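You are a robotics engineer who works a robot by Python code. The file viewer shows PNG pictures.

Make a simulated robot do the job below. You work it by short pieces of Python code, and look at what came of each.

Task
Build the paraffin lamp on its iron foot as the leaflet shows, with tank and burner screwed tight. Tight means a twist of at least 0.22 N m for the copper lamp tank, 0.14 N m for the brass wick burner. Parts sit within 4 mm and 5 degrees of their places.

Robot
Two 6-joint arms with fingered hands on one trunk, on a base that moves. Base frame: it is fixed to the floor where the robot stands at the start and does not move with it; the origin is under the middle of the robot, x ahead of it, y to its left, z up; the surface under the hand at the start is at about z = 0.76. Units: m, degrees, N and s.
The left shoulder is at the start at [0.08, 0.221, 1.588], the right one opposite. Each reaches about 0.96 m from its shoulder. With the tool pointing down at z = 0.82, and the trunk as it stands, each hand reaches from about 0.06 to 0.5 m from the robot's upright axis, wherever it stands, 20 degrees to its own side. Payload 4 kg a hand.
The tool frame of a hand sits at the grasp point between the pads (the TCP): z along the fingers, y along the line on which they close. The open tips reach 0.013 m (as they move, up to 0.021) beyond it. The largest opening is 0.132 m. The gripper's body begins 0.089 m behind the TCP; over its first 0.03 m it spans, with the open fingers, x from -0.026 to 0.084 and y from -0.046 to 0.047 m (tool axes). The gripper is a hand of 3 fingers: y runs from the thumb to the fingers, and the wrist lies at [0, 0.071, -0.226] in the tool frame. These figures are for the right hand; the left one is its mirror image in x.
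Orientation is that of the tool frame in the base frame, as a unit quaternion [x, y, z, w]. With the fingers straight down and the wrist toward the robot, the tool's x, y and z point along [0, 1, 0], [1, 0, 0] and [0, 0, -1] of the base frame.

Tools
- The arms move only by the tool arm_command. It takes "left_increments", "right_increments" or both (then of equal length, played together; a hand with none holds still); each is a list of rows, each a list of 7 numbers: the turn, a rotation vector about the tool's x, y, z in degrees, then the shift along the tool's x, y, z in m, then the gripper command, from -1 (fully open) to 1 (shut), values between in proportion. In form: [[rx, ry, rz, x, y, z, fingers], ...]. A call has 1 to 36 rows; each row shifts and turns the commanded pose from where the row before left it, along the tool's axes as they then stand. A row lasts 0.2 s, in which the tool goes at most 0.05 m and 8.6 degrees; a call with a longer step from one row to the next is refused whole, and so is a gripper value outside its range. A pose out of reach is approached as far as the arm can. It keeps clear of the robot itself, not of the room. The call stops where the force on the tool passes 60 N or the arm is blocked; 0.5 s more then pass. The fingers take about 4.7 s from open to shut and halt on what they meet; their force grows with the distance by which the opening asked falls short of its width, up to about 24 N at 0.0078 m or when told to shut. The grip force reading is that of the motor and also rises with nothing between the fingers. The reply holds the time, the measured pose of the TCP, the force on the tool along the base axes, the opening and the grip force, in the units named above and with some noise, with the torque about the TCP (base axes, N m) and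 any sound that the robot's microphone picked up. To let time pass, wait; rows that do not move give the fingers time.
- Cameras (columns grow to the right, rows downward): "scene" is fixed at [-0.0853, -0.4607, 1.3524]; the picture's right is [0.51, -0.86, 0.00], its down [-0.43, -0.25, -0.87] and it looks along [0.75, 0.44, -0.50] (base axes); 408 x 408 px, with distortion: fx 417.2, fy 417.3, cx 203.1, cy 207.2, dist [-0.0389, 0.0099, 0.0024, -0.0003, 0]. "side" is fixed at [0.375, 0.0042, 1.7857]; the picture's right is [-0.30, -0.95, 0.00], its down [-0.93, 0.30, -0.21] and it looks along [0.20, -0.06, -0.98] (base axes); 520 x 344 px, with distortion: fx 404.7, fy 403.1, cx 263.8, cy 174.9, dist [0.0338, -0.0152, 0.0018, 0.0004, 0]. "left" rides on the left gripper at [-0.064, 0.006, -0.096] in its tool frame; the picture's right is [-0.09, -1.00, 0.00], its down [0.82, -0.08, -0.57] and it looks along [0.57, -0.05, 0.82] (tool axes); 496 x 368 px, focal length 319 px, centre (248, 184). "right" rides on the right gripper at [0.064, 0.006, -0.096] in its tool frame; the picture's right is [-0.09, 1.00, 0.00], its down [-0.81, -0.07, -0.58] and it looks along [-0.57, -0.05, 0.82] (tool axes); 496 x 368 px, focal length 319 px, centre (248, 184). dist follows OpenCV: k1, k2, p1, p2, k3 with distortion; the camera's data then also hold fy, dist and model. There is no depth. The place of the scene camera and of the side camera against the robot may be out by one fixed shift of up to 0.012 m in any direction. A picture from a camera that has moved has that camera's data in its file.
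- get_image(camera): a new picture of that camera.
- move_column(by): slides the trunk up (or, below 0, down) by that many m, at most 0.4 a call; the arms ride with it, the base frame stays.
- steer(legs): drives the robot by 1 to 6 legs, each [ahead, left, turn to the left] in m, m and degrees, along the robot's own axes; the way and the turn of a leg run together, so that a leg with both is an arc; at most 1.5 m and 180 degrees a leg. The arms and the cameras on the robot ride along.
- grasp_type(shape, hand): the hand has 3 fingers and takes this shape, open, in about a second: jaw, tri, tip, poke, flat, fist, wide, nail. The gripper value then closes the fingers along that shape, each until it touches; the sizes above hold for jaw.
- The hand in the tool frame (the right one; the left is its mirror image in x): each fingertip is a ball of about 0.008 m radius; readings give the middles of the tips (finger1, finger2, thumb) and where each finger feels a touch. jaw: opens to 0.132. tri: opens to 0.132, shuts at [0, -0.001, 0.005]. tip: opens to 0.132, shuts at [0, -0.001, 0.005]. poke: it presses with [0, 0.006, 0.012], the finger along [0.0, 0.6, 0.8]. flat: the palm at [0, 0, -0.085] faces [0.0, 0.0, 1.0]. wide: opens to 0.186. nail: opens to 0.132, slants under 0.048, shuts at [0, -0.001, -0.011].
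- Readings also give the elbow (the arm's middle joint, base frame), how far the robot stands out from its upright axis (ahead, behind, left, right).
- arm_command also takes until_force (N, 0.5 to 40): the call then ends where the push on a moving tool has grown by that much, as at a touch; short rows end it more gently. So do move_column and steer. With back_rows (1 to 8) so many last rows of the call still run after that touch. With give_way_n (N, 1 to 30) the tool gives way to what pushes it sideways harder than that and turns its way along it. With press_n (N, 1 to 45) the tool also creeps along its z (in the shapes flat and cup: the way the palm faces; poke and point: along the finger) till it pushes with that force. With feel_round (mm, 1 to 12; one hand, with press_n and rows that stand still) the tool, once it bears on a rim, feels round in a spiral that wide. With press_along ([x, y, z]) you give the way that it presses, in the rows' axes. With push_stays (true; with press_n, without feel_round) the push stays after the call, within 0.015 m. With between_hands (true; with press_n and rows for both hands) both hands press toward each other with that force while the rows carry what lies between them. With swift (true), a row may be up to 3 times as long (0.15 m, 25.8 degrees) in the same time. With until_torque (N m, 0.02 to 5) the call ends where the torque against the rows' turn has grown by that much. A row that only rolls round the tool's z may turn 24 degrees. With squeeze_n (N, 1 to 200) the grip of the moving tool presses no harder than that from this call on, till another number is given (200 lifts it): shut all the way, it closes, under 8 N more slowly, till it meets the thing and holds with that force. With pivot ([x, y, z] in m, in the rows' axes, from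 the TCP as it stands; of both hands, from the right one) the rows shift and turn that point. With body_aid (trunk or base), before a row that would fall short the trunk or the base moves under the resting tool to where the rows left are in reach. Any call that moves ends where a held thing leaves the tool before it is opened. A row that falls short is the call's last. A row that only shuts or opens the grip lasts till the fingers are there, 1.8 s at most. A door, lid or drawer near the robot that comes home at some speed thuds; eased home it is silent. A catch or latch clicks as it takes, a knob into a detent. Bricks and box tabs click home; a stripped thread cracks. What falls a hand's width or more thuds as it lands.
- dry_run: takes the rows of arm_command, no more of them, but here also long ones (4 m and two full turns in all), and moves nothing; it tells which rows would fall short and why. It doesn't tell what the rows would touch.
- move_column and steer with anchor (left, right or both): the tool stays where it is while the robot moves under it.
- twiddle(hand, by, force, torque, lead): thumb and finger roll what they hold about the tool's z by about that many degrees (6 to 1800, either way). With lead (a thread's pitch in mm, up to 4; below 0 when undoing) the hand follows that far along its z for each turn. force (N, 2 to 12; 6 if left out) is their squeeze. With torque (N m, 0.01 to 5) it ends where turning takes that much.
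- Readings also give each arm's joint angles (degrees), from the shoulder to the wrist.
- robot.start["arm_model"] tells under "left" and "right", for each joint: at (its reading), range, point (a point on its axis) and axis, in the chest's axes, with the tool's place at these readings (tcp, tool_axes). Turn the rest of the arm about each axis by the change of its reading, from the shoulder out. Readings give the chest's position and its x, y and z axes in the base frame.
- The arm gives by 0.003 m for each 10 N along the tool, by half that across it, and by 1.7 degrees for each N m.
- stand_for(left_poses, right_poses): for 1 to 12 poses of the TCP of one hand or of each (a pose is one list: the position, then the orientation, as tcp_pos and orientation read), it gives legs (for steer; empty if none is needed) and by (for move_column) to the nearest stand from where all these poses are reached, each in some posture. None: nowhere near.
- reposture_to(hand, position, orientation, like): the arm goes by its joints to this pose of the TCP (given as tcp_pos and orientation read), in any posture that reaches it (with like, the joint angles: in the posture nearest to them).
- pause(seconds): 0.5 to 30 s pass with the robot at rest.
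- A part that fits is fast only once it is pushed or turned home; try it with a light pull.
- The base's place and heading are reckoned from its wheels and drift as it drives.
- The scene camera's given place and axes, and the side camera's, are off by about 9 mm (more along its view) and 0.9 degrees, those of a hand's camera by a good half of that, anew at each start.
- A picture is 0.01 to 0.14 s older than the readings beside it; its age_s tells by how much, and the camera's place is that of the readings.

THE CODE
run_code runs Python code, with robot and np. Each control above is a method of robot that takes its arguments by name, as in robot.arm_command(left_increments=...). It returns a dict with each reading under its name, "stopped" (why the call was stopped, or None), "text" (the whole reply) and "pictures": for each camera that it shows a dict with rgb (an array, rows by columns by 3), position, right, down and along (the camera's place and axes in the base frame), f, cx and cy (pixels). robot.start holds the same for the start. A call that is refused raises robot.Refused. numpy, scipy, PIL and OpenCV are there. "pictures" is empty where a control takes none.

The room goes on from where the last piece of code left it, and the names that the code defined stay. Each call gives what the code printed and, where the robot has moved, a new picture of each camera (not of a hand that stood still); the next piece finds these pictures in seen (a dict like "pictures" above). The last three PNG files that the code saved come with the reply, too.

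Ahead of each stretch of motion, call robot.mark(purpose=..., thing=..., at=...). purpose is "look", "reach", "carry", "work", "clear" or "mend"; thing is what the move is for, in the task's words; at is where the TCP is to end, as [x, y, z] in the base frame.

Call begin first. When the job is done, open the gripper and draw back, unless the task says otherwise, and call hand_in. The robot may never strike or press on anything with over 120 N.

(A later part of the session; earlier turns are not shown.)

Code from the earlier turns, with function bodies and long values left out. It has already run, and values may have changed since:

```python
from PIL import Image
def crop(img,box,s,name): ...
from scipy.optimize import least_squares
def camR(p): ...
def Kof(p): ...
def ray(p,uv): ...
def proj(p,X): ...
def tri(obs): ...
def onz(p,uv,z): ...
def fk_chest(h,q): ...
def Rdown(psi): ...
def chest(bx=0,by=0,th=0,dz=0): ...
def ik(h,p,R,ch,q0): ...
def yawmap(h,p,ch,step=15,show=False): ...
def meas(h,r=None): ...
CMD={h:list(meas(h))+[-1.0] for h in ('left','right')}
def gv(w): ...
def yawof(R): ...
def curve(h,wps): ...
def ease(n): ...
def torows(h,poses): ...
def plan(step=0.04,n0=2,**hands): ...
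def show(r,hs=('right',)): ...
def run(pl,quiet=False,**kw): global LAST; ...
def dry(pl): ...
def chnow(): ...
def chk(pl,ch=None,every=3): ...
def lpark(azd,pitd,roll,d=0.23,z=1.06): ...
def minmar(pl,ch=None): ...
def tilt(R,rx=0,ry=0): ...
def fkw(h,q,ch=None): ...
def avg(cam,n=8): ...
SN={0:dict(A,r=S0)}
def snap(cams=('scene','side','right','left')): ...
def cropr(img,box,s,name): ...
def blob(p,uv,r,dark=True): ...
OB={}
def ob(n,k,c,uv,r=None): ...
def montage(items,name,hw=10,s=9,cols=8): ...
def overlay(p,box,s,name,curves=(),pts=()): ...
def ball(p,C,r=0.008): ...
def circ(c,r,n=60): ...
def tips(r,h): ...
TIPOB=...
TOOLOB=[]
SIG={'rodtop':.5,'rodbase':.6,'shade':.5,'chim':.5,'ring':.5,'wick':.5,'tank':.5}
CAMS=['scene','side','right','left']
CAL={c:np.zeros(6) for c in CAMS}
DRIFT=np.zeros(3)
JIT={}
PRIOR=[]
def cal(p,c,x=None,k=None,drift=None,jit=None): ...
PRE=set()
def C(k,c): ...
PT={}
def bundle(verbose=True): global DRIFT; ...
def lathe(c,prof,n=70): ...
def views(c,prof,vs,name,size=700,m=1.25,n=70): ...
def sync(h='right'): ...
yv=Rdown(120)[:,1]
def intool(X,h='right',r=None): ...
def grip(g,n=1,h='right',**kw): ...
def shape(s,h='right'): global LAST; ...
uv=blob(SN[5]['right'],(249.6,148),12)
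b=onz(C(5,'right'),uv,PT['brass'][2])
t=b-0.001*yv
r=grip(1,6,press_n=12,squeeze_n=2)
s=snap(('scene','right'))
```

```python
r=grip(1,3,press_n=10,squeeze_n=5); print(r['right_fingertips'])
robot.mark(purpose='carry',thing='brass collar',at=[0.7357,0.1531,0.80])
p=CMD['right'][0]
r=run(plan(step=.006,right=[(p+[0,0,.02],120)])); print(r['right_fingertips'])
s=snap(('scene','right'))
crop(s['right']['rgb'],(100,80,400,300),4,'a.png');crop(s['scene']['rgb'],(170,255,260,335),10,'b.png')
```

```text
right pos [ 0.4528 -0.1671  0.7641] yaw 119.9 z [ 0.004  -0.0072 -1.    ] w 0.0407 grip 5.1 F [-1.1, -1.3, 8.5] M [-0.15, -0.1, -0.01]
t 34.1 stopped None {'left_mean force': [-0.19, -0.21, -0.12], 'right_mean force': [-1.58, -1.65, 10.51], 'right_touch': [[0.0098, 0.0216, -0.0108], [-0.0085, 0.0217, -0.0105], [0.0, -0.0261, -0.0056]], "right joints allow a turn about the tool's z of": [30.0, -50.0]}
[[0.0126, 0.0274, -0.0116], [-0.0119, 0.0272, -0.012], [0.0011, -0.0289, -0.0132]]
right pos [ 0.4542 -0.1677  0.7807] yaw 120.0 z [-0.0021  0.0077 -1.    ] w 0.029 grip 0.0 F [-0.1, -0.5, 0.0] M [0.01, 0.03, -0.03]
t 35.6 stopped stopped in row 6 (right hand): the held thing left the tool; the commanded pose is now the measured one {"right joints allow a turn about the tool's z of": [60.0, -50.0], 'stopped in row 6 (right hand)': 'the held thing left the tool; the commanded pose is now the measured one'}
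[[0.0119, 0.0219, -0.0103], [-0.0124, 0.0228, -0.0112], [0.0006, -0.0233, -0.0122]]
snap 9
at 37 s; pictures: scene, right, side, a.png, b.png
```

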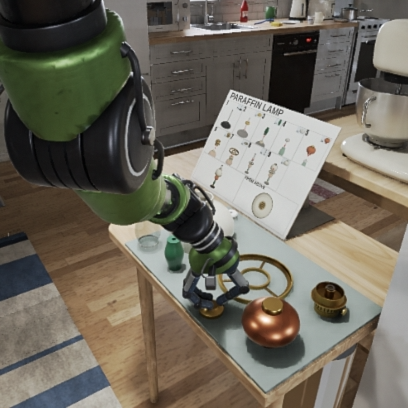

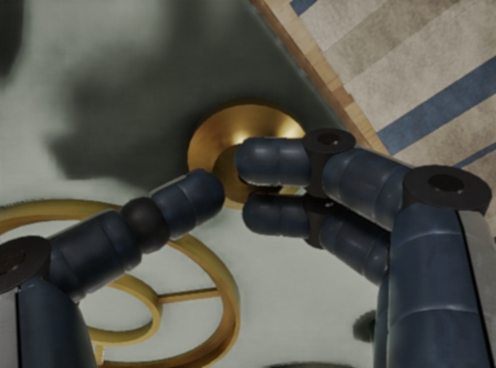

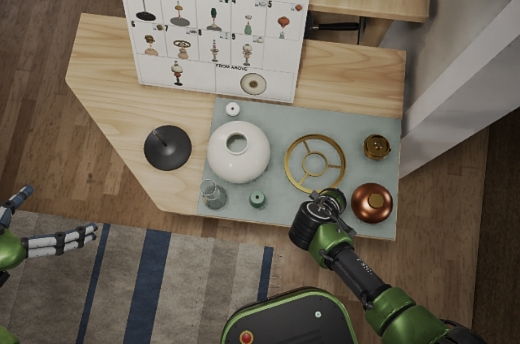

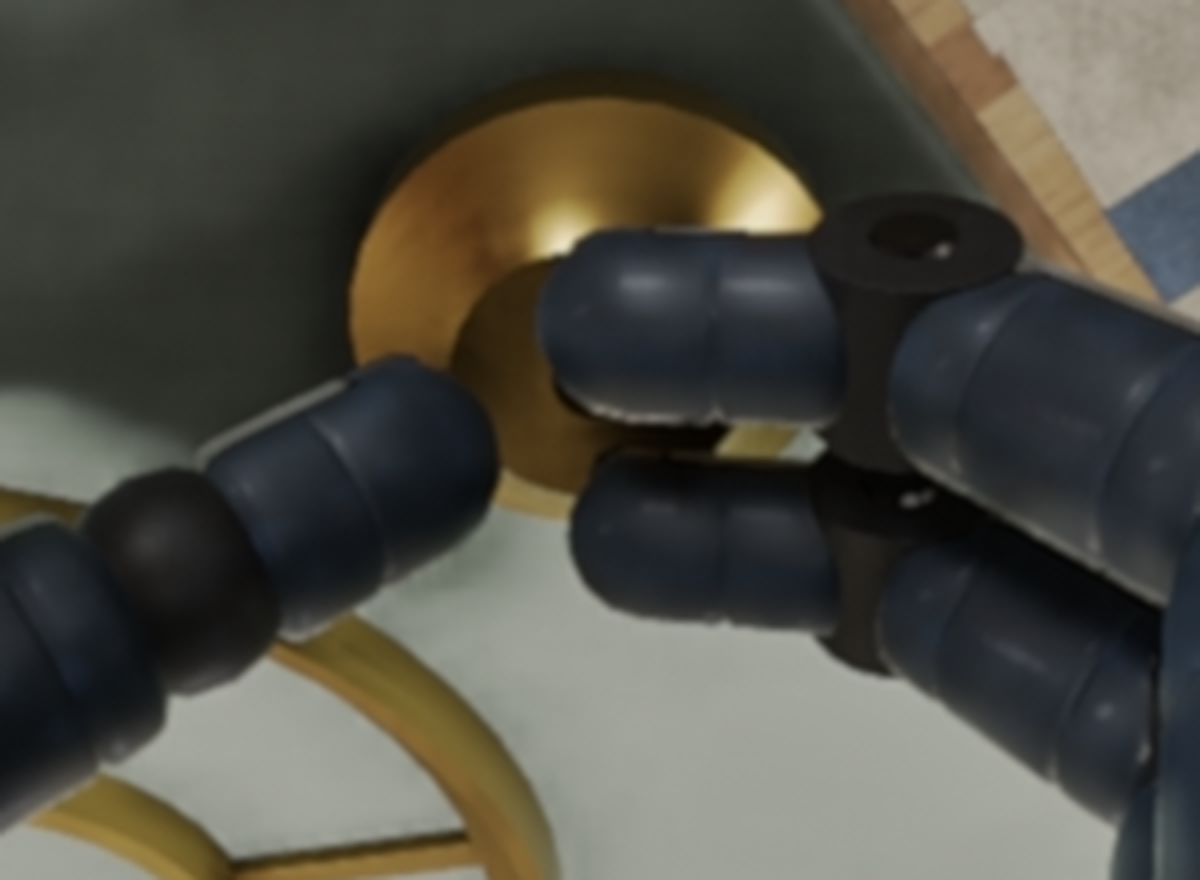

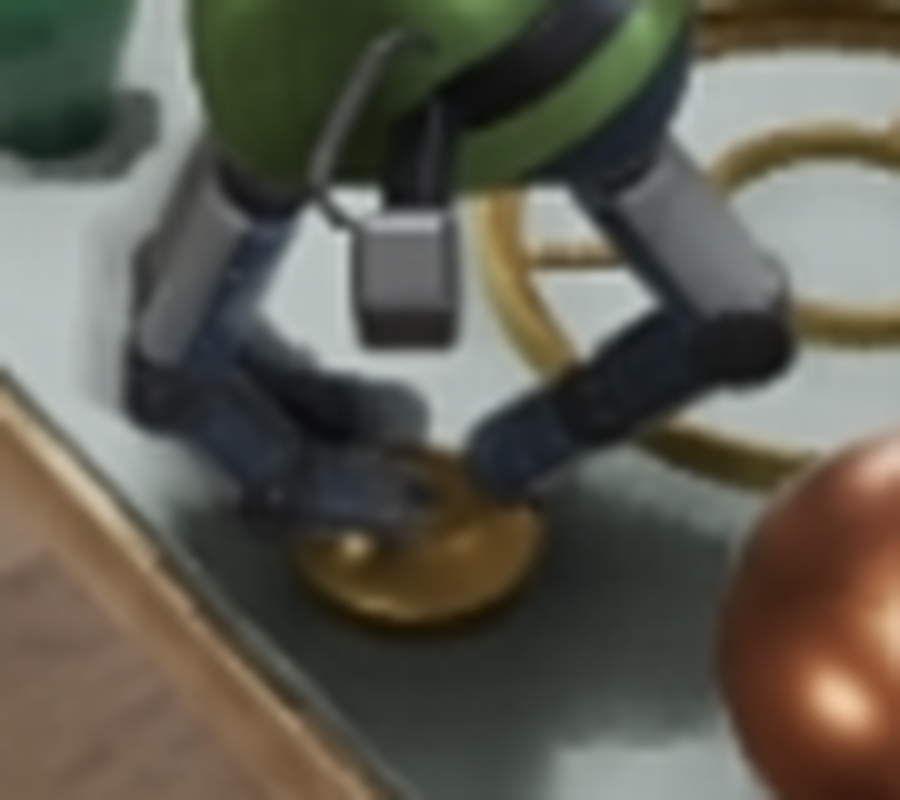

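```python
s=snap(('scene','right'))
im=overlay(C(6,'right'),(100,80,400,300),3,None,[ball(C(6,'right'),t) for t in tips(SN[6]['r'],'right')])
im2=overlay(C(2,'right'),(100,80,400,300),3,None,[ball(C(2,'right'),t) for t in tips(SN[2]['r'],'right')])
M=Image.new('RGB',(1800,660));M.paste(im,(0,0));M.paste(im2,(900,0));M.save('a.png')
e0=PT['matNL'];e1=PT['matNR'];tv=(e1-e0);tv[2]=0;tv/=np.linalg.norm(tv);nv=np.array([-tv[1],tv[0],0]);print(nv,(b-e0)@nv)
ln=lambda off,z:[np.r_[(e0+tv*u-nv*off)[:2],z] for u in np.arange(0,.5,.004)]
overlay(C(5,'right'),(190,0,370,130),7,'b.png',[ln(0,.7672),ln(.005,.7635),ln(.01,.7635)])
overlay(C(0,'scene'),(160,270,260,360),11,'c.png',[ln(0,.7672),ln(.005,.7635),ln(.01,.7635)])
```

```text
snap 10
[ 0.9105 -0.4134  0.    ] 0.03620042173583125
at 37 s; pictures: a.png, b.png, c.png
```

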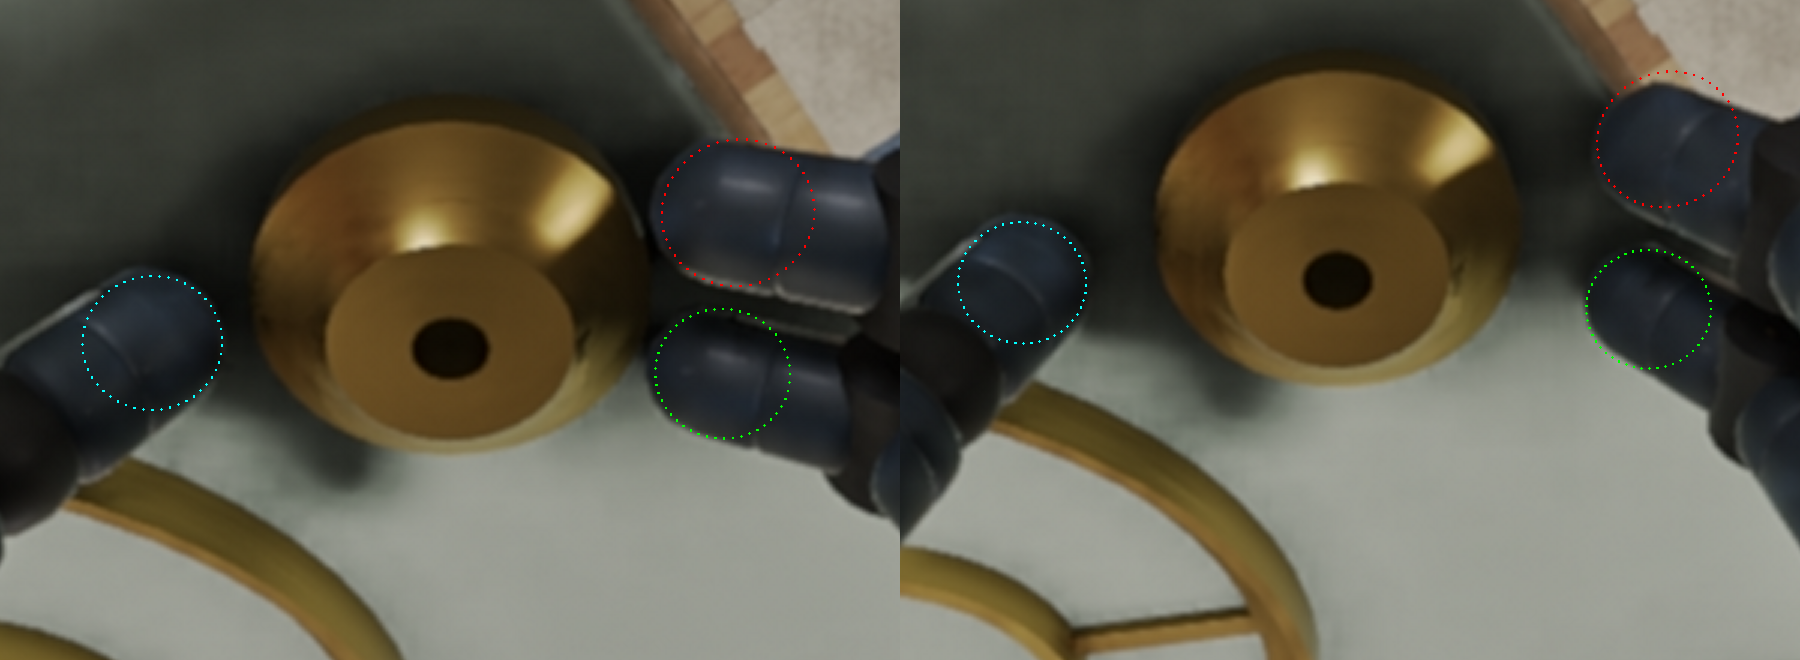

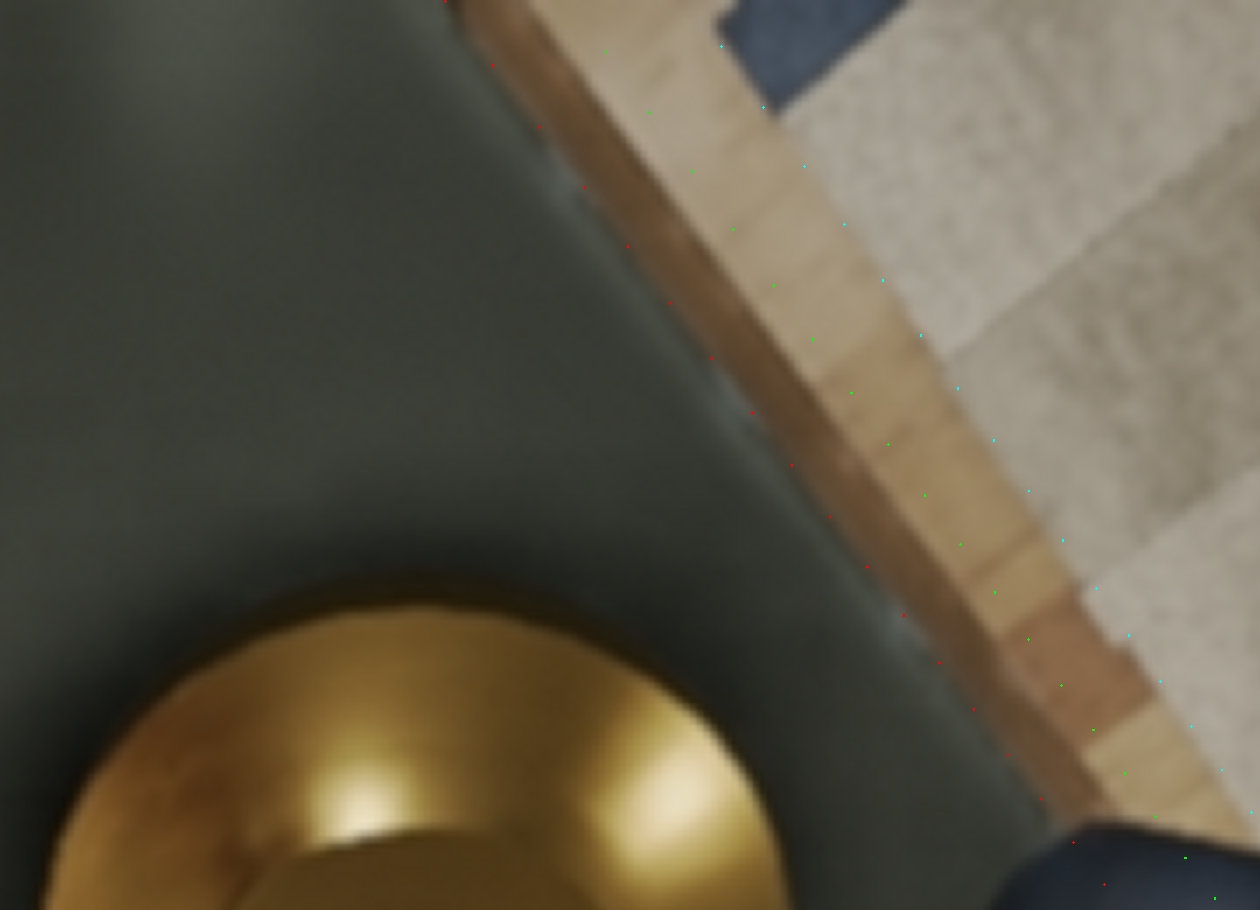

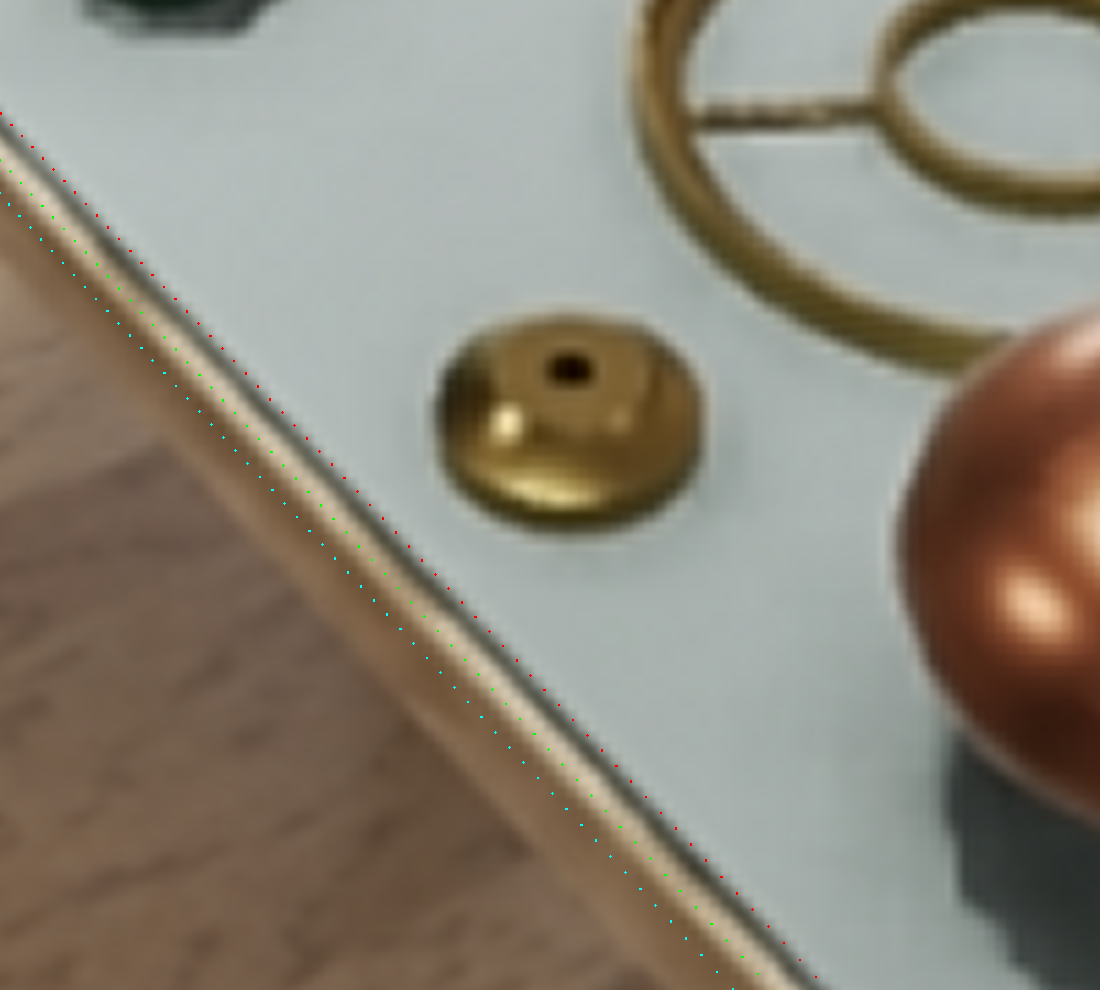

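```python
TIPOB=[t for t in TIPOB if t[1]=='left']
for k,offs in ((6,[(-2,0),(-1.5,0),(0,-1.5)]),(2,[(-1,3),(0,-1),(1,-1.5)])):
    for i,o in enumerate(offs): TIPOB.append((k,'right',i,tuple(proj(C(k,'right'),tips(SN[k]['r'],'right')[i])[0]+o)))
Re=Rdown(-24.4)
for dz in (0,-.04,-.06,-.08,-.1,-.12):
    o=[]
    for p,R in [((.453,-.167,.81),Rdown(10)),((.453,-.167,.80),Re),((.453,-.167,.768),Re),((.437,-.16,.762),tilt(Re,-7)),((.437,-.16,.85),tilt(Re,-7))]:
        q,e,m=ik('right',p,R,chest(dz=dz),[-8,20,0,50,0,-110,0]); o.append((round(float(e),3),round(float(m)),round(float(q[3]))))
    print(dz,o)
r=robot.pause(seconds=0.5); LAST=r; show(r); print(r['right_fingertips'])
```

```text
0 [(0.0, 19, 32), (0.0, 25, 30), (0.121, 11, 13), (0.0, 26, 28), (0.0, 13, 66)]
-0.04 [(0.0, 7, 51), (0.0, 13, 51), (0.0, 22, 36), (0.0, 24, 50), (0.0, 6, 76)]
-0.06 [(0.0, 2, 58), (0.0, 8, 57), (0.0, 16, 46), (0.0, 19, 58), (0.0, 3, 80)]
-0.08 [(0.0, -2, 63), (0.0, 4, 63), (0.0, 11, 53), (0.0, 15, 64), (0.0, -1, 85)]
-0.1 [(0.0, -6, 69), (0.0, 0, 68), (0.0, 6, 60), (0.0, 11, 69), (0.0, -4, 88)]
-0.12 [(0.0, -9, 73), (0.0, -3, 73), (0.0, 3, 65), (0.0, 8, 74), (0.0, -7, 92)]
right pos [ 0.453  -0.1669  0.7814] yaw 119.9 z [-0.0021  0.0077 -1.    ] w 0.0007 grip 5.1 F [-0.5, 0.3, -0.2] M [0.0, 0.0, 0.0]
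t 37.5 stopped None {'left_mean force': [0.01, -0.09, -0.21], 'right_mean force': [0.39, -0.15, 0.44]}
[[0.0126, 0.0035, -0.0123], [-0.0121, 0.0026, -0.0117], [-0.0003, -0.0123, -0.0133]]
at 38 s; pictures: scene, right, side
```

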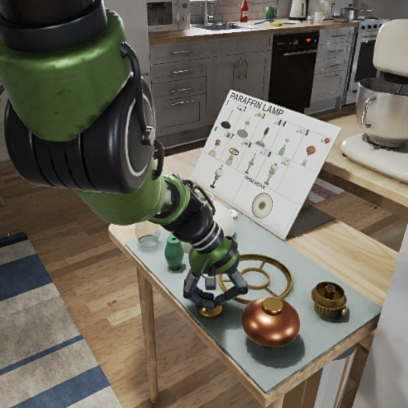

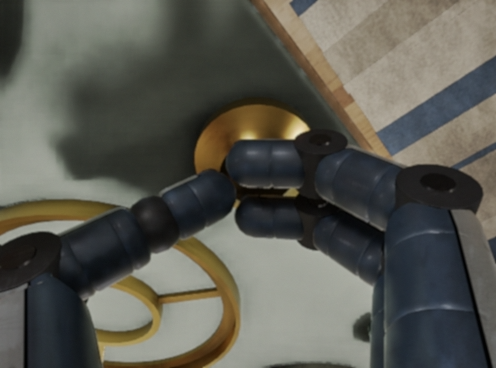

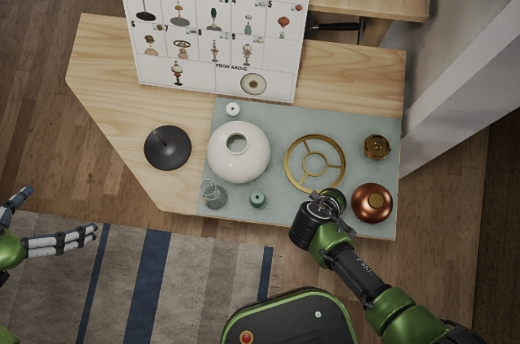

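```python
def column(by,**kw):
    global LAST
    r=robot.move_column(by=by,**kw); LAST=r
    for h in CMD:
        if kw.get('anchor') not in (h,'both'): CMD[h][0]=CMD[h][0]+[0,0,by]
    show(r,['right','left']); print(r['chest position']); return r
sync()
robot.mark(purpose='mend',thing='brass collar',at=[0.437,-0.16,0.763])
p=CMD['right'][0]
pl=plan(step=.02,right=[(p+[0,0,.02],115,1),((p[0],p[1],.835),50,gv(.047)),((p[0],p[1],.84),-24.4,gv(.047))]); print(minmar(pl))
r=run(pl,squeeze_n=5)
r=column(-0.045); print(r['right_fingertips'])
s=snap()
crop(s['right']['rgb'],(100,60,400,280),4,'a.png');crop(s['scene']['rgb'],(170,255,260,335),10,'b.png')
```

```text
[('right', 21, np.float64(10.4), np.float64(0.0001), array([  -3.,   17.,    0.,   49.,   18., -102.,   25.]))]
right pos [ 0.4531 -0.1673  0.839 ] yaw -24.2 z [ 0.  0. -1.] w 0.0463 grip 0.1 F [0.6, -0.3, 0.3] M [0.02, 0.01, -0.01]
t 42.4 stopped None {"right joints allow a turn about the tool's z of": [140.0, -210.0]}
right pos [ 0.4533 -0.1674  0.7954] yaw -24.1 z [-0.0017 -0.0011 -1.    ] w 0.0463 grip 0.1 F [0.1, -0.3, -0.4] M [0.03, 0.02, -0.01]
left pos [0.5752 0.3285 1.0128] yaw -139.0 z [ 0.4139 -0.5736 -0.7068] w 0.1319 grip 0.0 F [0.7, 0.8, -0.4] M [-0.01, 0.02, 0.03]
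t 43.7 stopped None {}
[-0.0068, -0.01, 1.543]
[[0.0121, 0.0307, -0.0106], [-0.0118, 0.0324, -0.0109], [-0.0001, -0.0324, -0.0125]]
snap 11
at 44 s; pictures: scene, right, left, side, a.png, b.png
```

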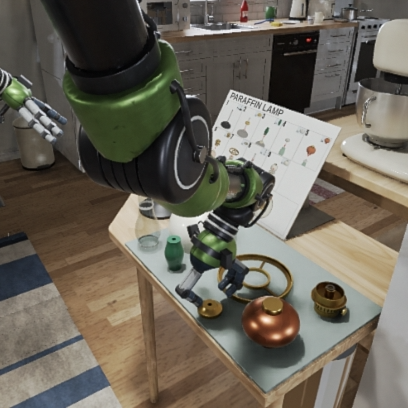

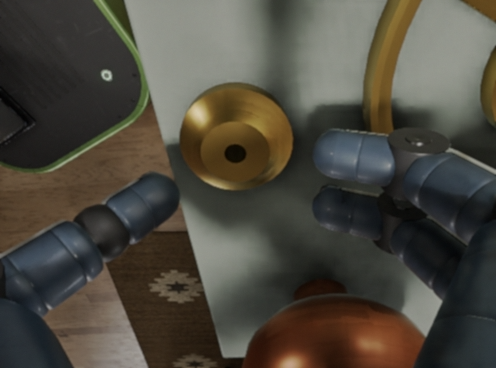

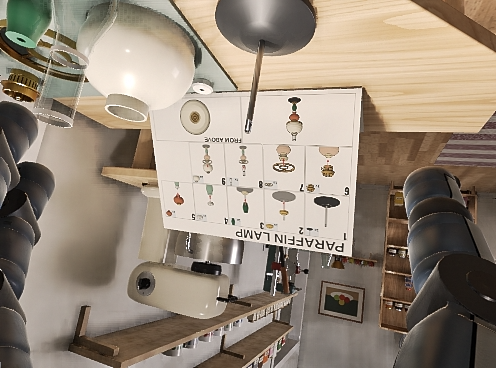

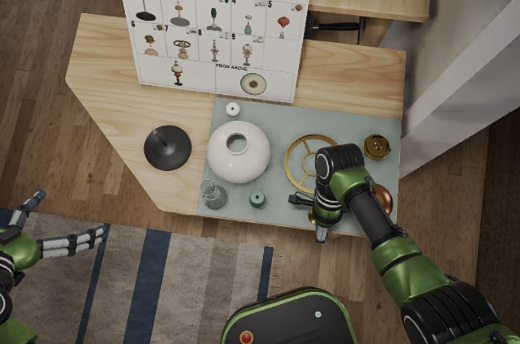

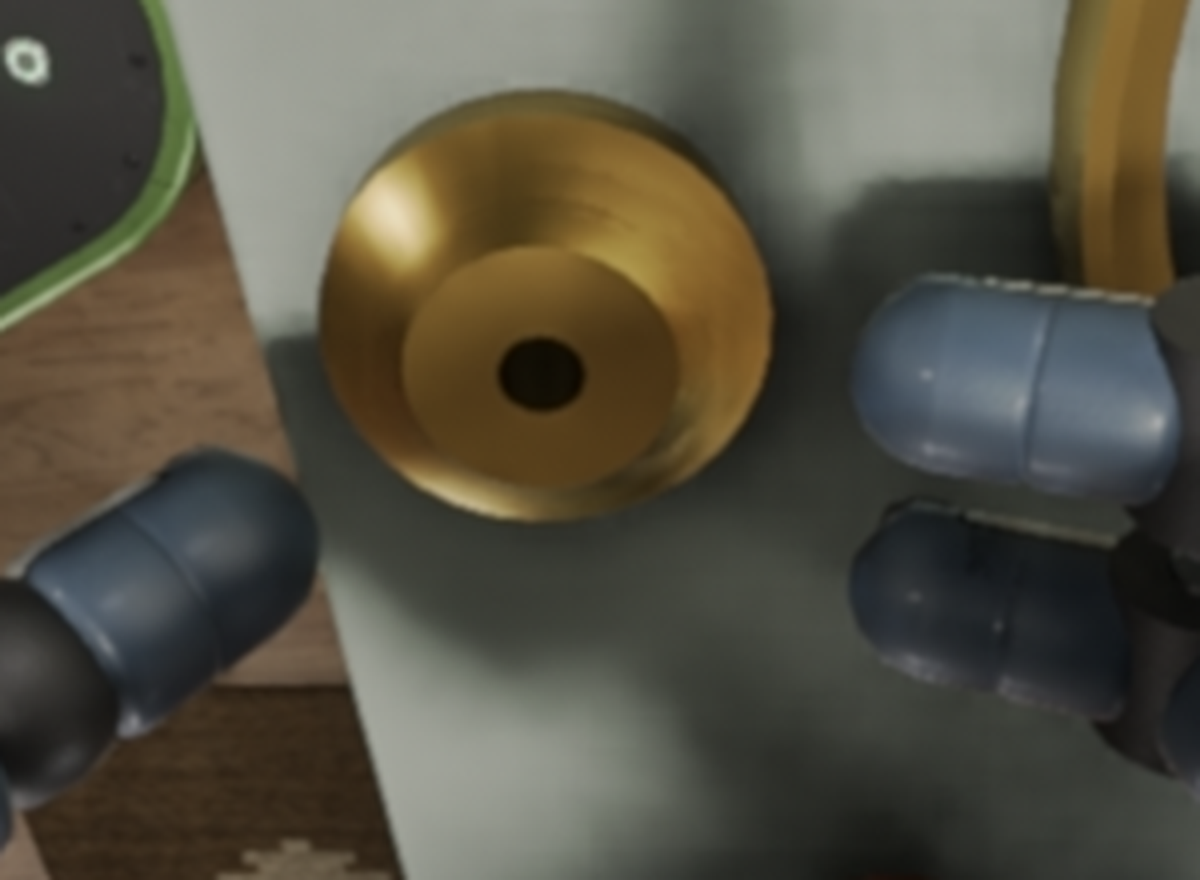

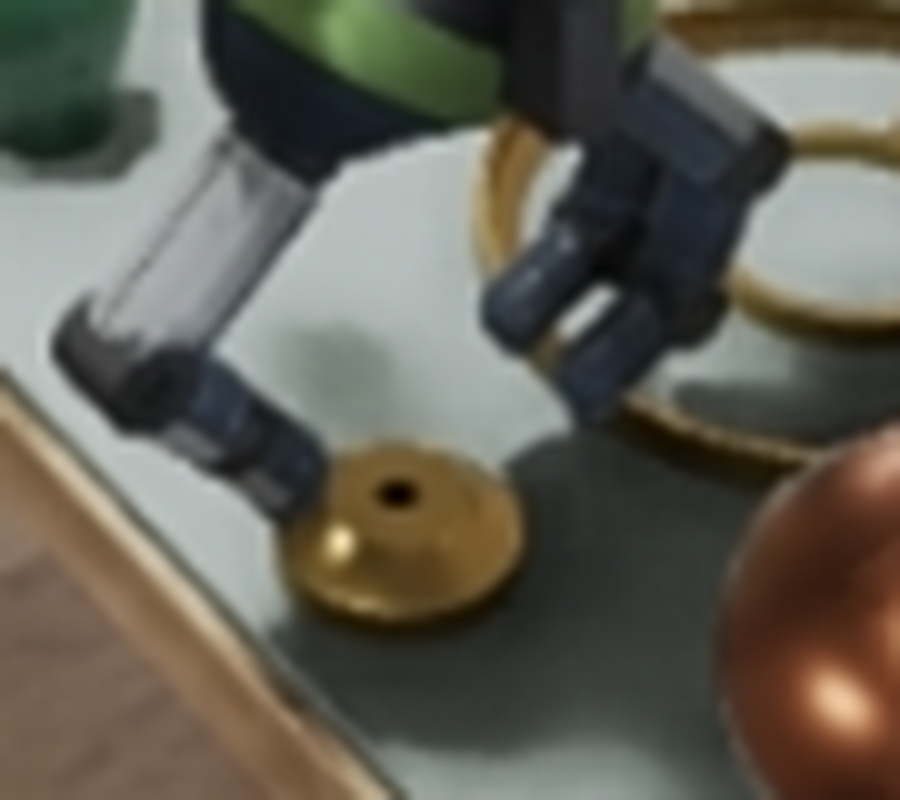

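```python
def auto(n,k,c,r):
    u=proj(C(k,c),PT[n])[0]; ob(n,k,c,u,r); print(n,k,c,u.round(1),(OB[n,k,c]-u).round(1))
ob('brass2',11,'right',(235.5,153.5),13); ob('brass2',11,'scene',(209.6,304.4),2.6)
ob('brass1',5,'right',(249.6,148),12); ob('brass1',6,'right',(250.2,196),15); ob('brass1',5,'scene',(211,304.2),2.6)
for n,rr in (('green',5),('white',3.2),('lfabove',7),('lffoot',14),('lftank',7),('lfgreen',6.5)): auto(n,11,'left',rr)
PRIOR.append(lambda X:np.array([X['brass2'][2]-X['brass'][2],X['brass1'][2]-X['brass'][2]])/.0001)
import inspect
JS=np.r_[[.0008]*3,[.003]*3]
def bundle(verbose=False,only=None):
    global DRIFT
    names=sorted({k[0] for k in OB}); views_=sorted({k[1:] for k in OB}|{(t[1],t[2]) for t in TOOLOB}); hv=sorted({v for v in views_ if v[1] in('left','right')}|{(t[1],t[3]) for t in TOOLOB})
    tn=sorted({t[0] for t in TOOLOB})
    X0=[PT[n] if n in PT else tri([(C(k[1],k[2]),v) for k,v in OB.items() if k[0]==n])[0] for n in names]+[PT.get(n,np.zeros(3)) for n in tn]
    x0=np.r_[np.concatenate([CAL[c] for c in CAMS]),DRIFT,np.concatenate([JIT.get(v,np.zeros(6)) for v in hv]),np.ravel(X0)]
    byv={v:[(k[0],uv) for k,uv in OB.items() if k[1:]==v] for v in views_}
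    def unpack(x):
        cl={c:x[6*i:6*i+6] for i,c in enumerate(CAMS)}; dr=x[24:27]; jt={v:x[27+6*i:33+6*i] for i,v in enumerate(hv)}; X=dict(zip(names+tn,x[27+6*len(hv):].reshape(-1,3))); return cl,dr,jt,X
    def res(x):
        cl,dr,jt,X=unpack(x); cv={v:cal(SN[v[0]][v[1]],v[1],cl[v[1]],drift=dr if v in jt and v[0] in PRE else None,jit=jt.get(v)) for v in views_}; o=[]
        for v,l in byv.items():
            if l: o.append(((proj(cv[v],[X[n] for n,_ in l])-[uv for _,uv in l])/np.array([[SIG.get(n,.8 if n[:3] in('mat','lfB','lfT') else .3)] for n,_ in l])).ravel())
        for k,h,i,uv in TIPOB: o.append((proj(cal(SN[k][h],h,cl[h]),tips(SN[k]['r'],h)[i])[0]-uv)/4)
        for c in CAMS: o.append(cl[c]/(np.r_[.008,.008,.01,.01,.01,.01] if c in('scene','side') else np.r_[.003,.003,.004,.006,.006,.006]))
        o.append(dr/[.006,.006,.01])
        for v in hv: o.append(jt[v]/JS)
        o.append((X['rodtop']-X['rodbase'])[:2]/.0002)
        mz=np.array([X[n][2] for n in names if n[:3]=='mat']); o.append((mz-mz.mean())/.0005)
        for fn in PRIOR: o.append(np.atleast_1d(fn(X)))
        return np.concatenate(o)
    s=least_squares(res,x0,x_scale=.003,loss='soft_l1',f_scale=2,max_nfev=15); cl,dr,jt,X=unpack(s.x); CAL.update(cl); DRIFT=dr; JIT.update(jt); PT.update(X)
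    sd=np.sqrt(np.diag(np.linalg.inv(s.jac.T@s.jac))); sds=unpack(sd)
    print('cost',s.cost,'n',len(s.fun)-len(s.x),'drift',dr)
    for c in CAMS: print(c,cl[c][:3]*1e3,np.degrees(cl[c][3:]),'sd',sds[0][c][:3]*1e3)
    for n in names+tn:
        if verbose or n[:2] not in('lf','ma'): print(n,X[n],(sds[3][n]*1e3).round(1),[(k[1],k[2],(proj(C(k[1],k[2]),X[n])[0]-v).round(1).tolist()) for k,v in OB.items() if k[0]==n and np.linalg.norm(proj(C(k[1],k[2]),X[n])[0]-v)>.7])
    print({v:(jt[v][:3]*1e3).round(1).tolist() for v in hv[-6:]})
import time; t0=time.time(); bundle(); print(time.time()-t0)
b=PT['brass2']; print(intool(b),(b-PT['matNL'])@nv,[(b-onz(C(11,'right'),uv,.767))@nv for uv in ((150,32+60),(175,180),(200,272))])
views(PT['ring'],[(.079,.767),(.079,.780),(.069,.772),(.033,.775),(.029,.775),(.033,.767)],[(0,'scene'),(5,'right')],'a.png',900,1.05,120)
```

```text
green 11 left [21.  40.1] [ 0.3 -0.1]
white 11 left [201.9  90. ] [0.1 0. ]
lfabove 11 left [195.3 117.6] [-0.3  0. ]
lffoot 11 left [327.6 202.1] [-0.7 -0.1]
lftank 11 left [179.1 200.1] [-0.3 -0.3]
lfgreen 11 left [246.1 207.9] [-0.5 -0.2]
cost 14.024058213112784 n 97 drift [0. 0. 0.]
scene [-0.7473 -0.0407 10.9682] [-0.1914  0.4016 -0.1198] sd [3.1845 3.3253 2.6848]
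side [-0.6985 -5.4166 -3.4158] [ 0.2248  0.0694 -0.5814] sd [3.7963 4.2655 2.833 ]
right [ 1.3694  1.055  -5.176 ] [-0.0712 -0.1746  0.0199] sd [0.7618 0.8047 1.1559]
left [ 6.8758 -0.5373  4.084 ] [0.3137 0.0893 0.0748] sd [1.1146 0.9701 1.2461]
brass [ 0.4545 -0.1662  0.7847] [0.7 0.6 1.2] []
brass1 [ 0.4525 -0.1661  0.7847] [0.8 0.6 1.2] []
brass2 [ 0.4505 -0.1636  0.7847] [0.7 0.7 1.2] []
chim [0.5633 0.0672 0.9469] [0.9 1.2 1. ] []
green [ 0.5291 -0.03    0.844 ] [0.9 0.9 1. ] []
ring [ 0.5797 -0.201   0.7756] [1.6 1.1 2.2] []
rodbase [0.7357 0.1532 0.7922] [1.3 1.3 1.6] []
rodtop [0.7357 0.1531 0.9098] [1.3 1.3 1.2] []
shade [ 0.6601 -0.0205  0.882 ] [1.1 1.2 1.3] []
tank [ 0.4381 -0.2914  0.8562] [1.4 1.  1.9] []
white [ 0.7846 -0.0389  0.7831] [1.4 1.2 1.5] []
wick [ 0.5707 -0.3581  0.8226] [1.1 1.  1.9] []
{(1, 'right'): [-0.3, -0.4, -0.1], (2, 'right'): [0.3, 0.4, 0.3], (5, 'right'): [0.1, -0.1, 0.0], (6, 'right'): [-0.2, 0.3, -0.1], (11, 'left'): [-0.4, 0.4, 0.1], (11, 'right'): [0.0, -0.2, 0.1]}
1.783541202545166
[ 0.0024 -0.0041  0.0107] 0.032790043643476395 [np.float64(0.03359207294666015), np.float64(0.0332040644274295), np.float64(0.03329784328755088)]
at 44 s; pictures: a.png
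```

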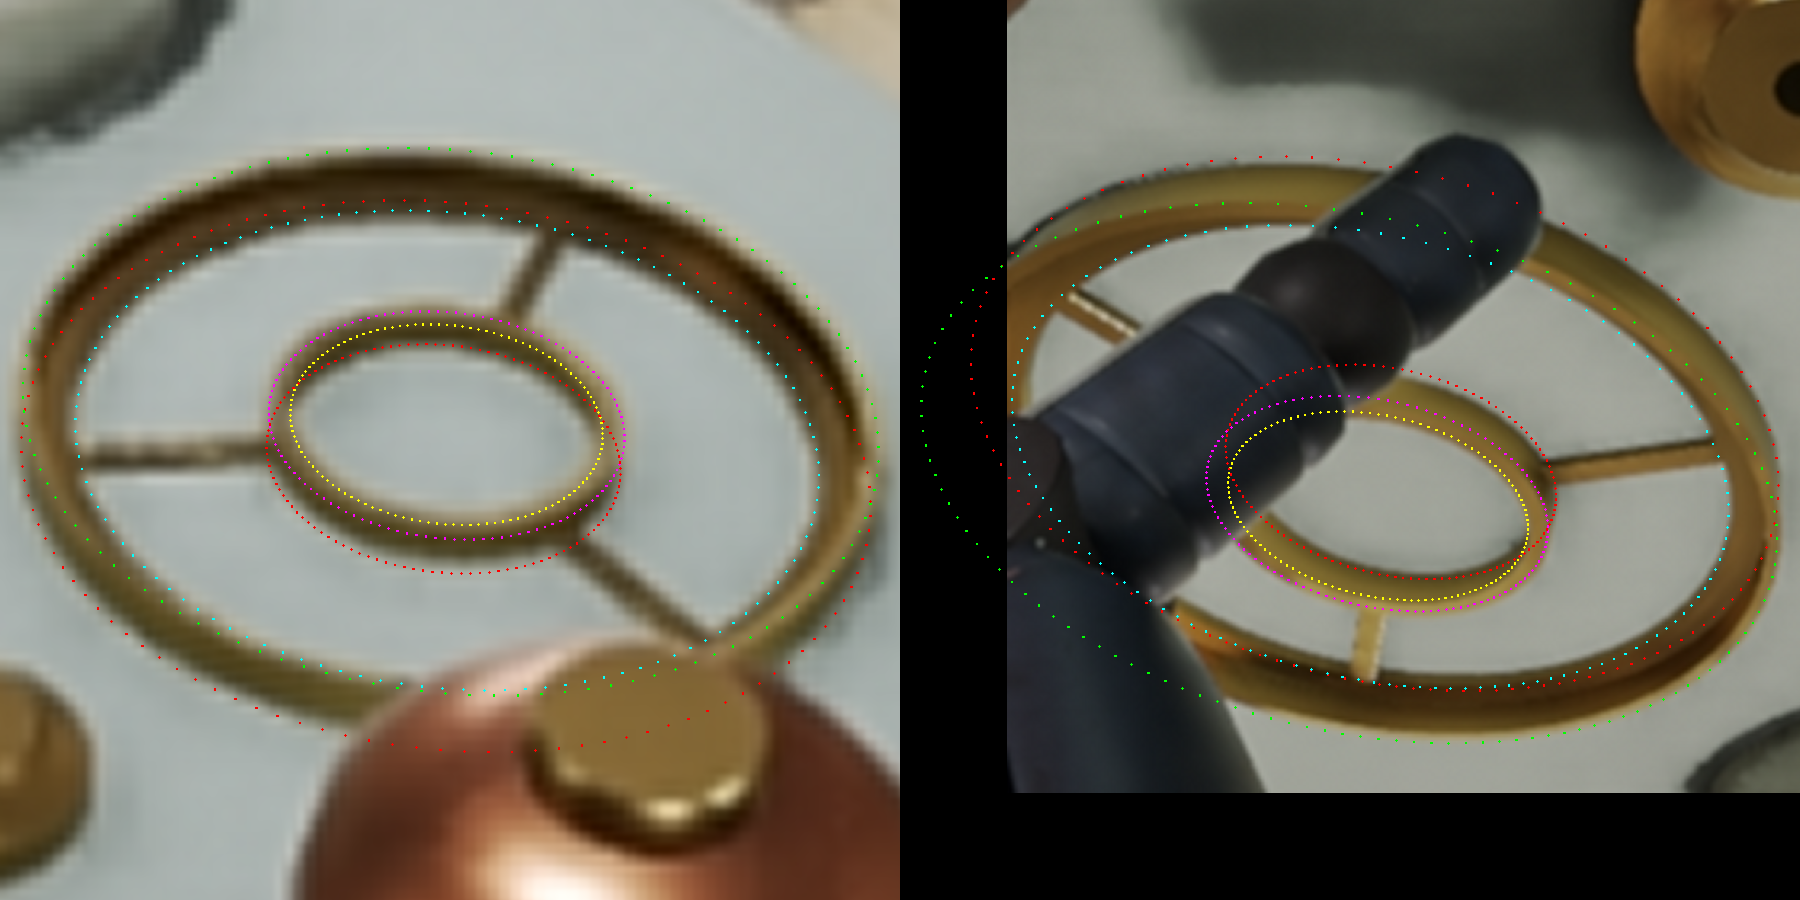

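```python
MAT=0.7672; FT=np.array([0,.0315,-.0107])
def fp(shift,h,tl):
    R=tilt(Re,tl); W=np.r_[b[:2],MAT+h]+nv*(.0315-shift); return (W-R@FT,R)
pl=plan(step=.005,right=[fp(.001,.024,0),fp(.004,.0135,-1),fp(.009,.0115,-2),fp(.014,.011,-6)]); print(minmar(pl))
r=run(pl)
r=run(plan(step=.001,right=[fp(.014,.007,-6)]),until_force=2.5); print(r['right_fingertips'],tips(r,'right'))
s=snap(('scene','right'))
crop(s['right']['rgb'],(100,80,400,300),4,'a.png');crop(s['scene']['rgb'],(160,260,250,340),10,'b.png')
```

```text
[('right', 13, np.float64(13.0), np.float64(0.0001), array([ -6.,  12.,   0.,  51.,  17., -93.,  27.]))]
right pos [ 0.441  -0.1597  0.7638] yaw -24.4 z [ 0.0908 -0.0413 -0.995 ] w 0.0469 grip 0.1 F [0.1, 0.5, 0.0] M [-0.02, 0.0, -0.05]
t 46.5 stopped None {"right joints allow a turn about the tool's z of": [130.0, -200.0]}
right pos [ 0.4395 -0.1581  0.7629] yaw -24.3 z [ 0.0936 -0.0418 -0.9947] w 0.0465 grip 0.1 F [1.3, 0.8, 2.0] M [-0.02, -0.01, 0.02]
t 48.1 stopped stopped in row 6 (right hand): the force on the tool changed by as much as was asked; the commanded pose now lies on the row's line, as far along as the tool got {'right_touch': [[0.011, 0.027, -0.0042], [-0.0111, 0.0271, -0.0042], None], "right joints allow a turn about the tool's z of": [130.0, -200.0], 'stopped in row 6 (right hand)': "the force on the tool changed by as much as was asked; the commanded pose now lies on the row's line, as far along as the tool got"}
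[[0.0118, 0.0323, -0.0107], [-0.0118, 0.0324, -0.0109], [-0.0001, -0.0324, -0.0125]] [[ 0.4726 -0.1601  0.7769]
 [ 0.463  -0.1817  0.7771]
 [ 0.4089 -0.1444  0.772 ]]
snap 12
at 48 s; pictures: scene, right, side, a.png, b.png
```

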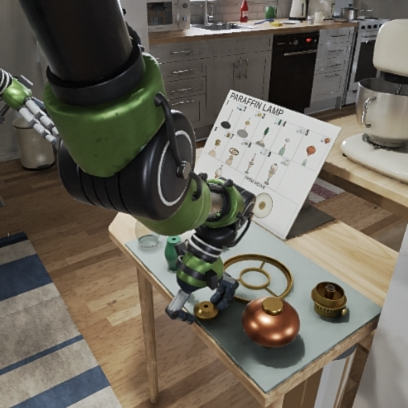

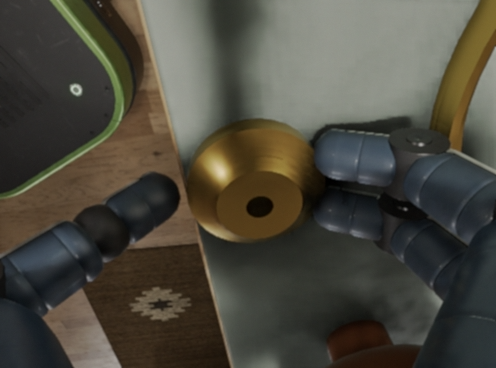

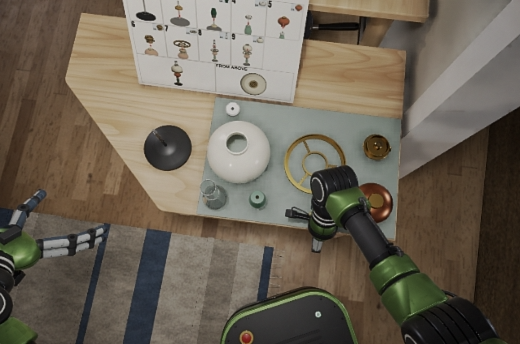

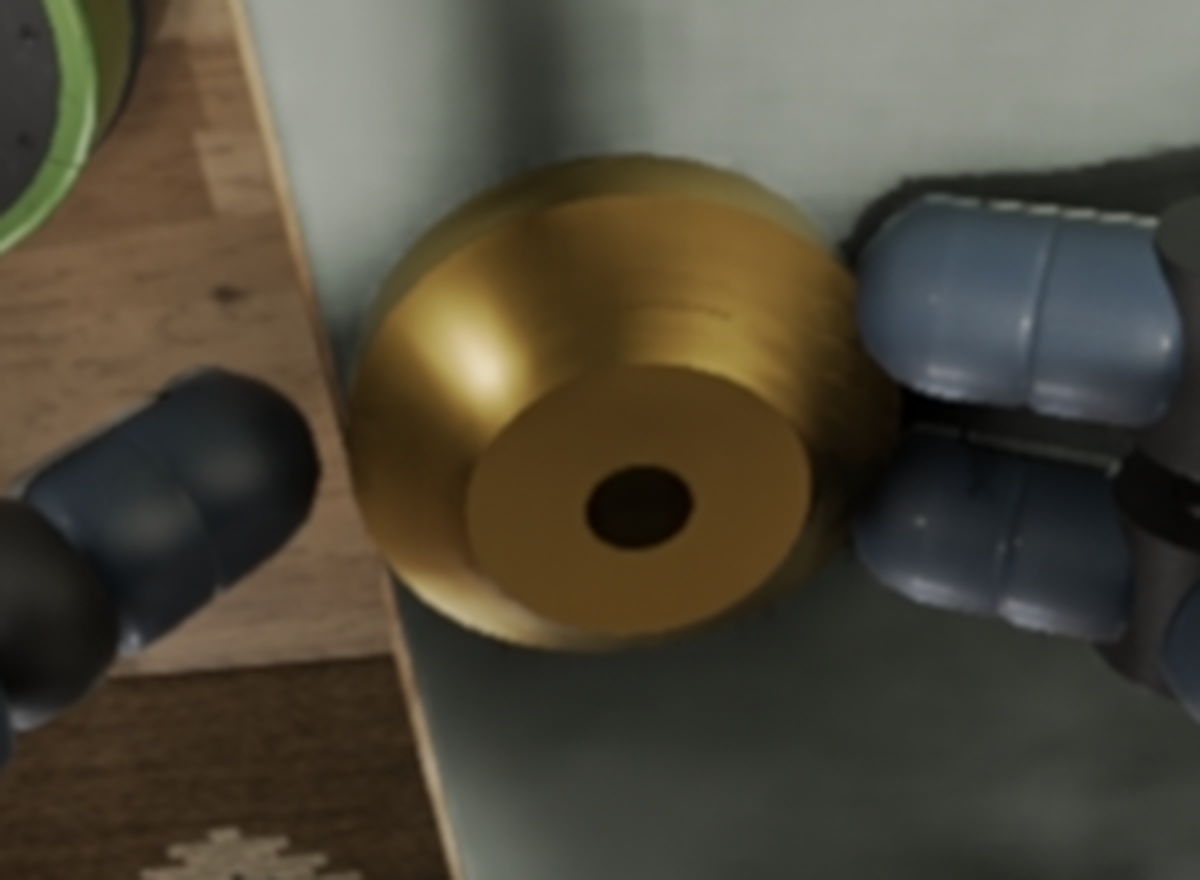

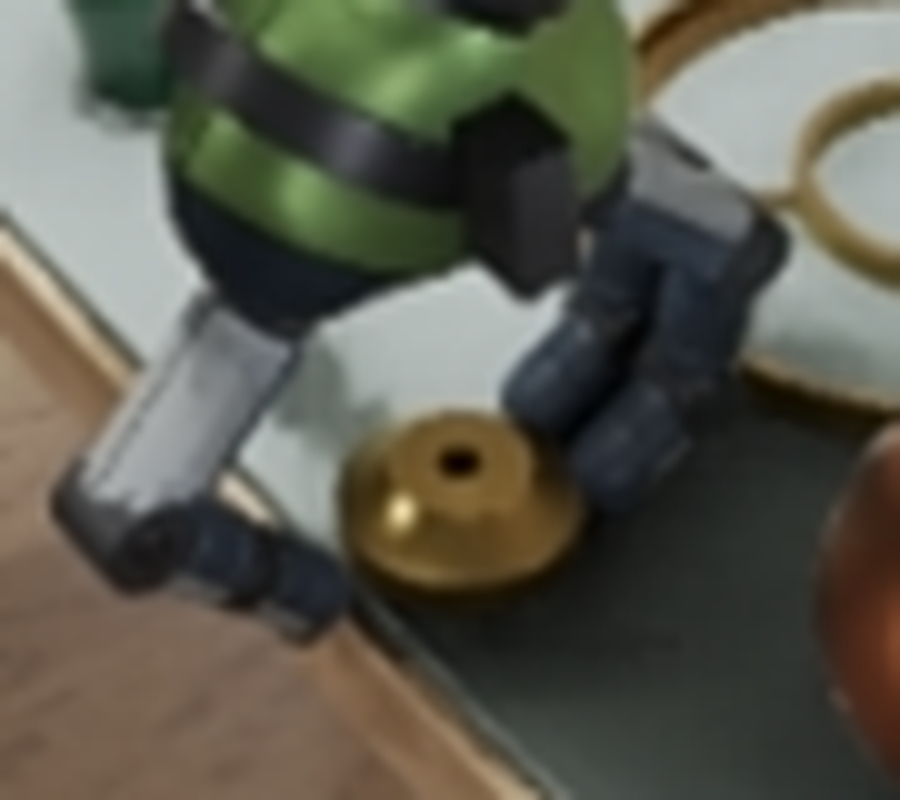

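```python
r=grip(1,2,squeeze_n=7); print(r['right_fingertips'],tips(r,'right'))
s=snap(('scene','right'))
robot.mark(purpose='carry',thing='brass collar',at=[0.7357,0.1531,0.79])
p,R,_=CMD['right']
r=run(plan(step=.005,right=[(p+[0,0,.012],R),(p+[0,0,.016]+nv*.008,R)])); print(r['right_fingertips'])
s2=snap(('scene','right'))
crop(s['right']['rgb'],(100,80,400,300),3,'a.png');crop(s2['right']['rgb'],(100,80,400,300),3,'b.png');crop(s2['scene']['rgb'],(160,260,250,340),10,'c.png')
```

```text
right pos [ 0.4393 -0.1583  0.7629] yaw -24.3 z [ 0.0936 -0.0418 -0.9947] w 0.0408 grip 6.7 F [0.0, -0.9, 1.5] M [-0.06, 0.0, 0.03]
t 49.1 stopped None {'left_mean force': [-0.2, -0.06, 0.24], 'right_mean force': [0.61, -0.03, 1.65], 'right_touch': [[0.0098, 0.023, -0.009], [-0.0103, 0.0246, -0.0088], [-0.0005, -0.0211, -0.0116]], "right joints allow a turn about the tool's z of": [130.0, -200.0]}
[[0.0115, 0.0287, -0.0106], [-0.0116, 0.0289, -0.0115], [0.0007, -0.0285, -0.0124]] [[ 0.4691 -0.1591  0.7764]
 [ 0.4597 -0.1802  0.7773]
 [ 0.4126 -0.1455  0.7723]]
snap 13
right pos [ 0.4473 -0.1625  0.7791] yaw -24.3 z [ 0.0908 -0.0412 -0.995 ] w 0.0291 grip 0.0 F [0.7, -0.4, 1.2] M [0.0, 0.04, -0.02]
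t 50.7 stopped stopped in row 6 (right hand): the held thing left the tool; the commanded pose is now the measured one {'right_touch': [None, None, [-0.0048, -0.0206, -0.0018]], "right joints allow a turn about the tool's z of": [130.0, -200.0], 'stopped in row 6 (right hand)': 'the held thing left the tool; the commanded pose is now the measured one'}
[[0.0117, 0.0227, -0.0111], [-0.0115, 0.0227, -0.0109], [0.0001, -0.0214, -0.0126]]
snap 14
at 52 s; pictures: scene, right, side, a.png, b.png, c.png
```

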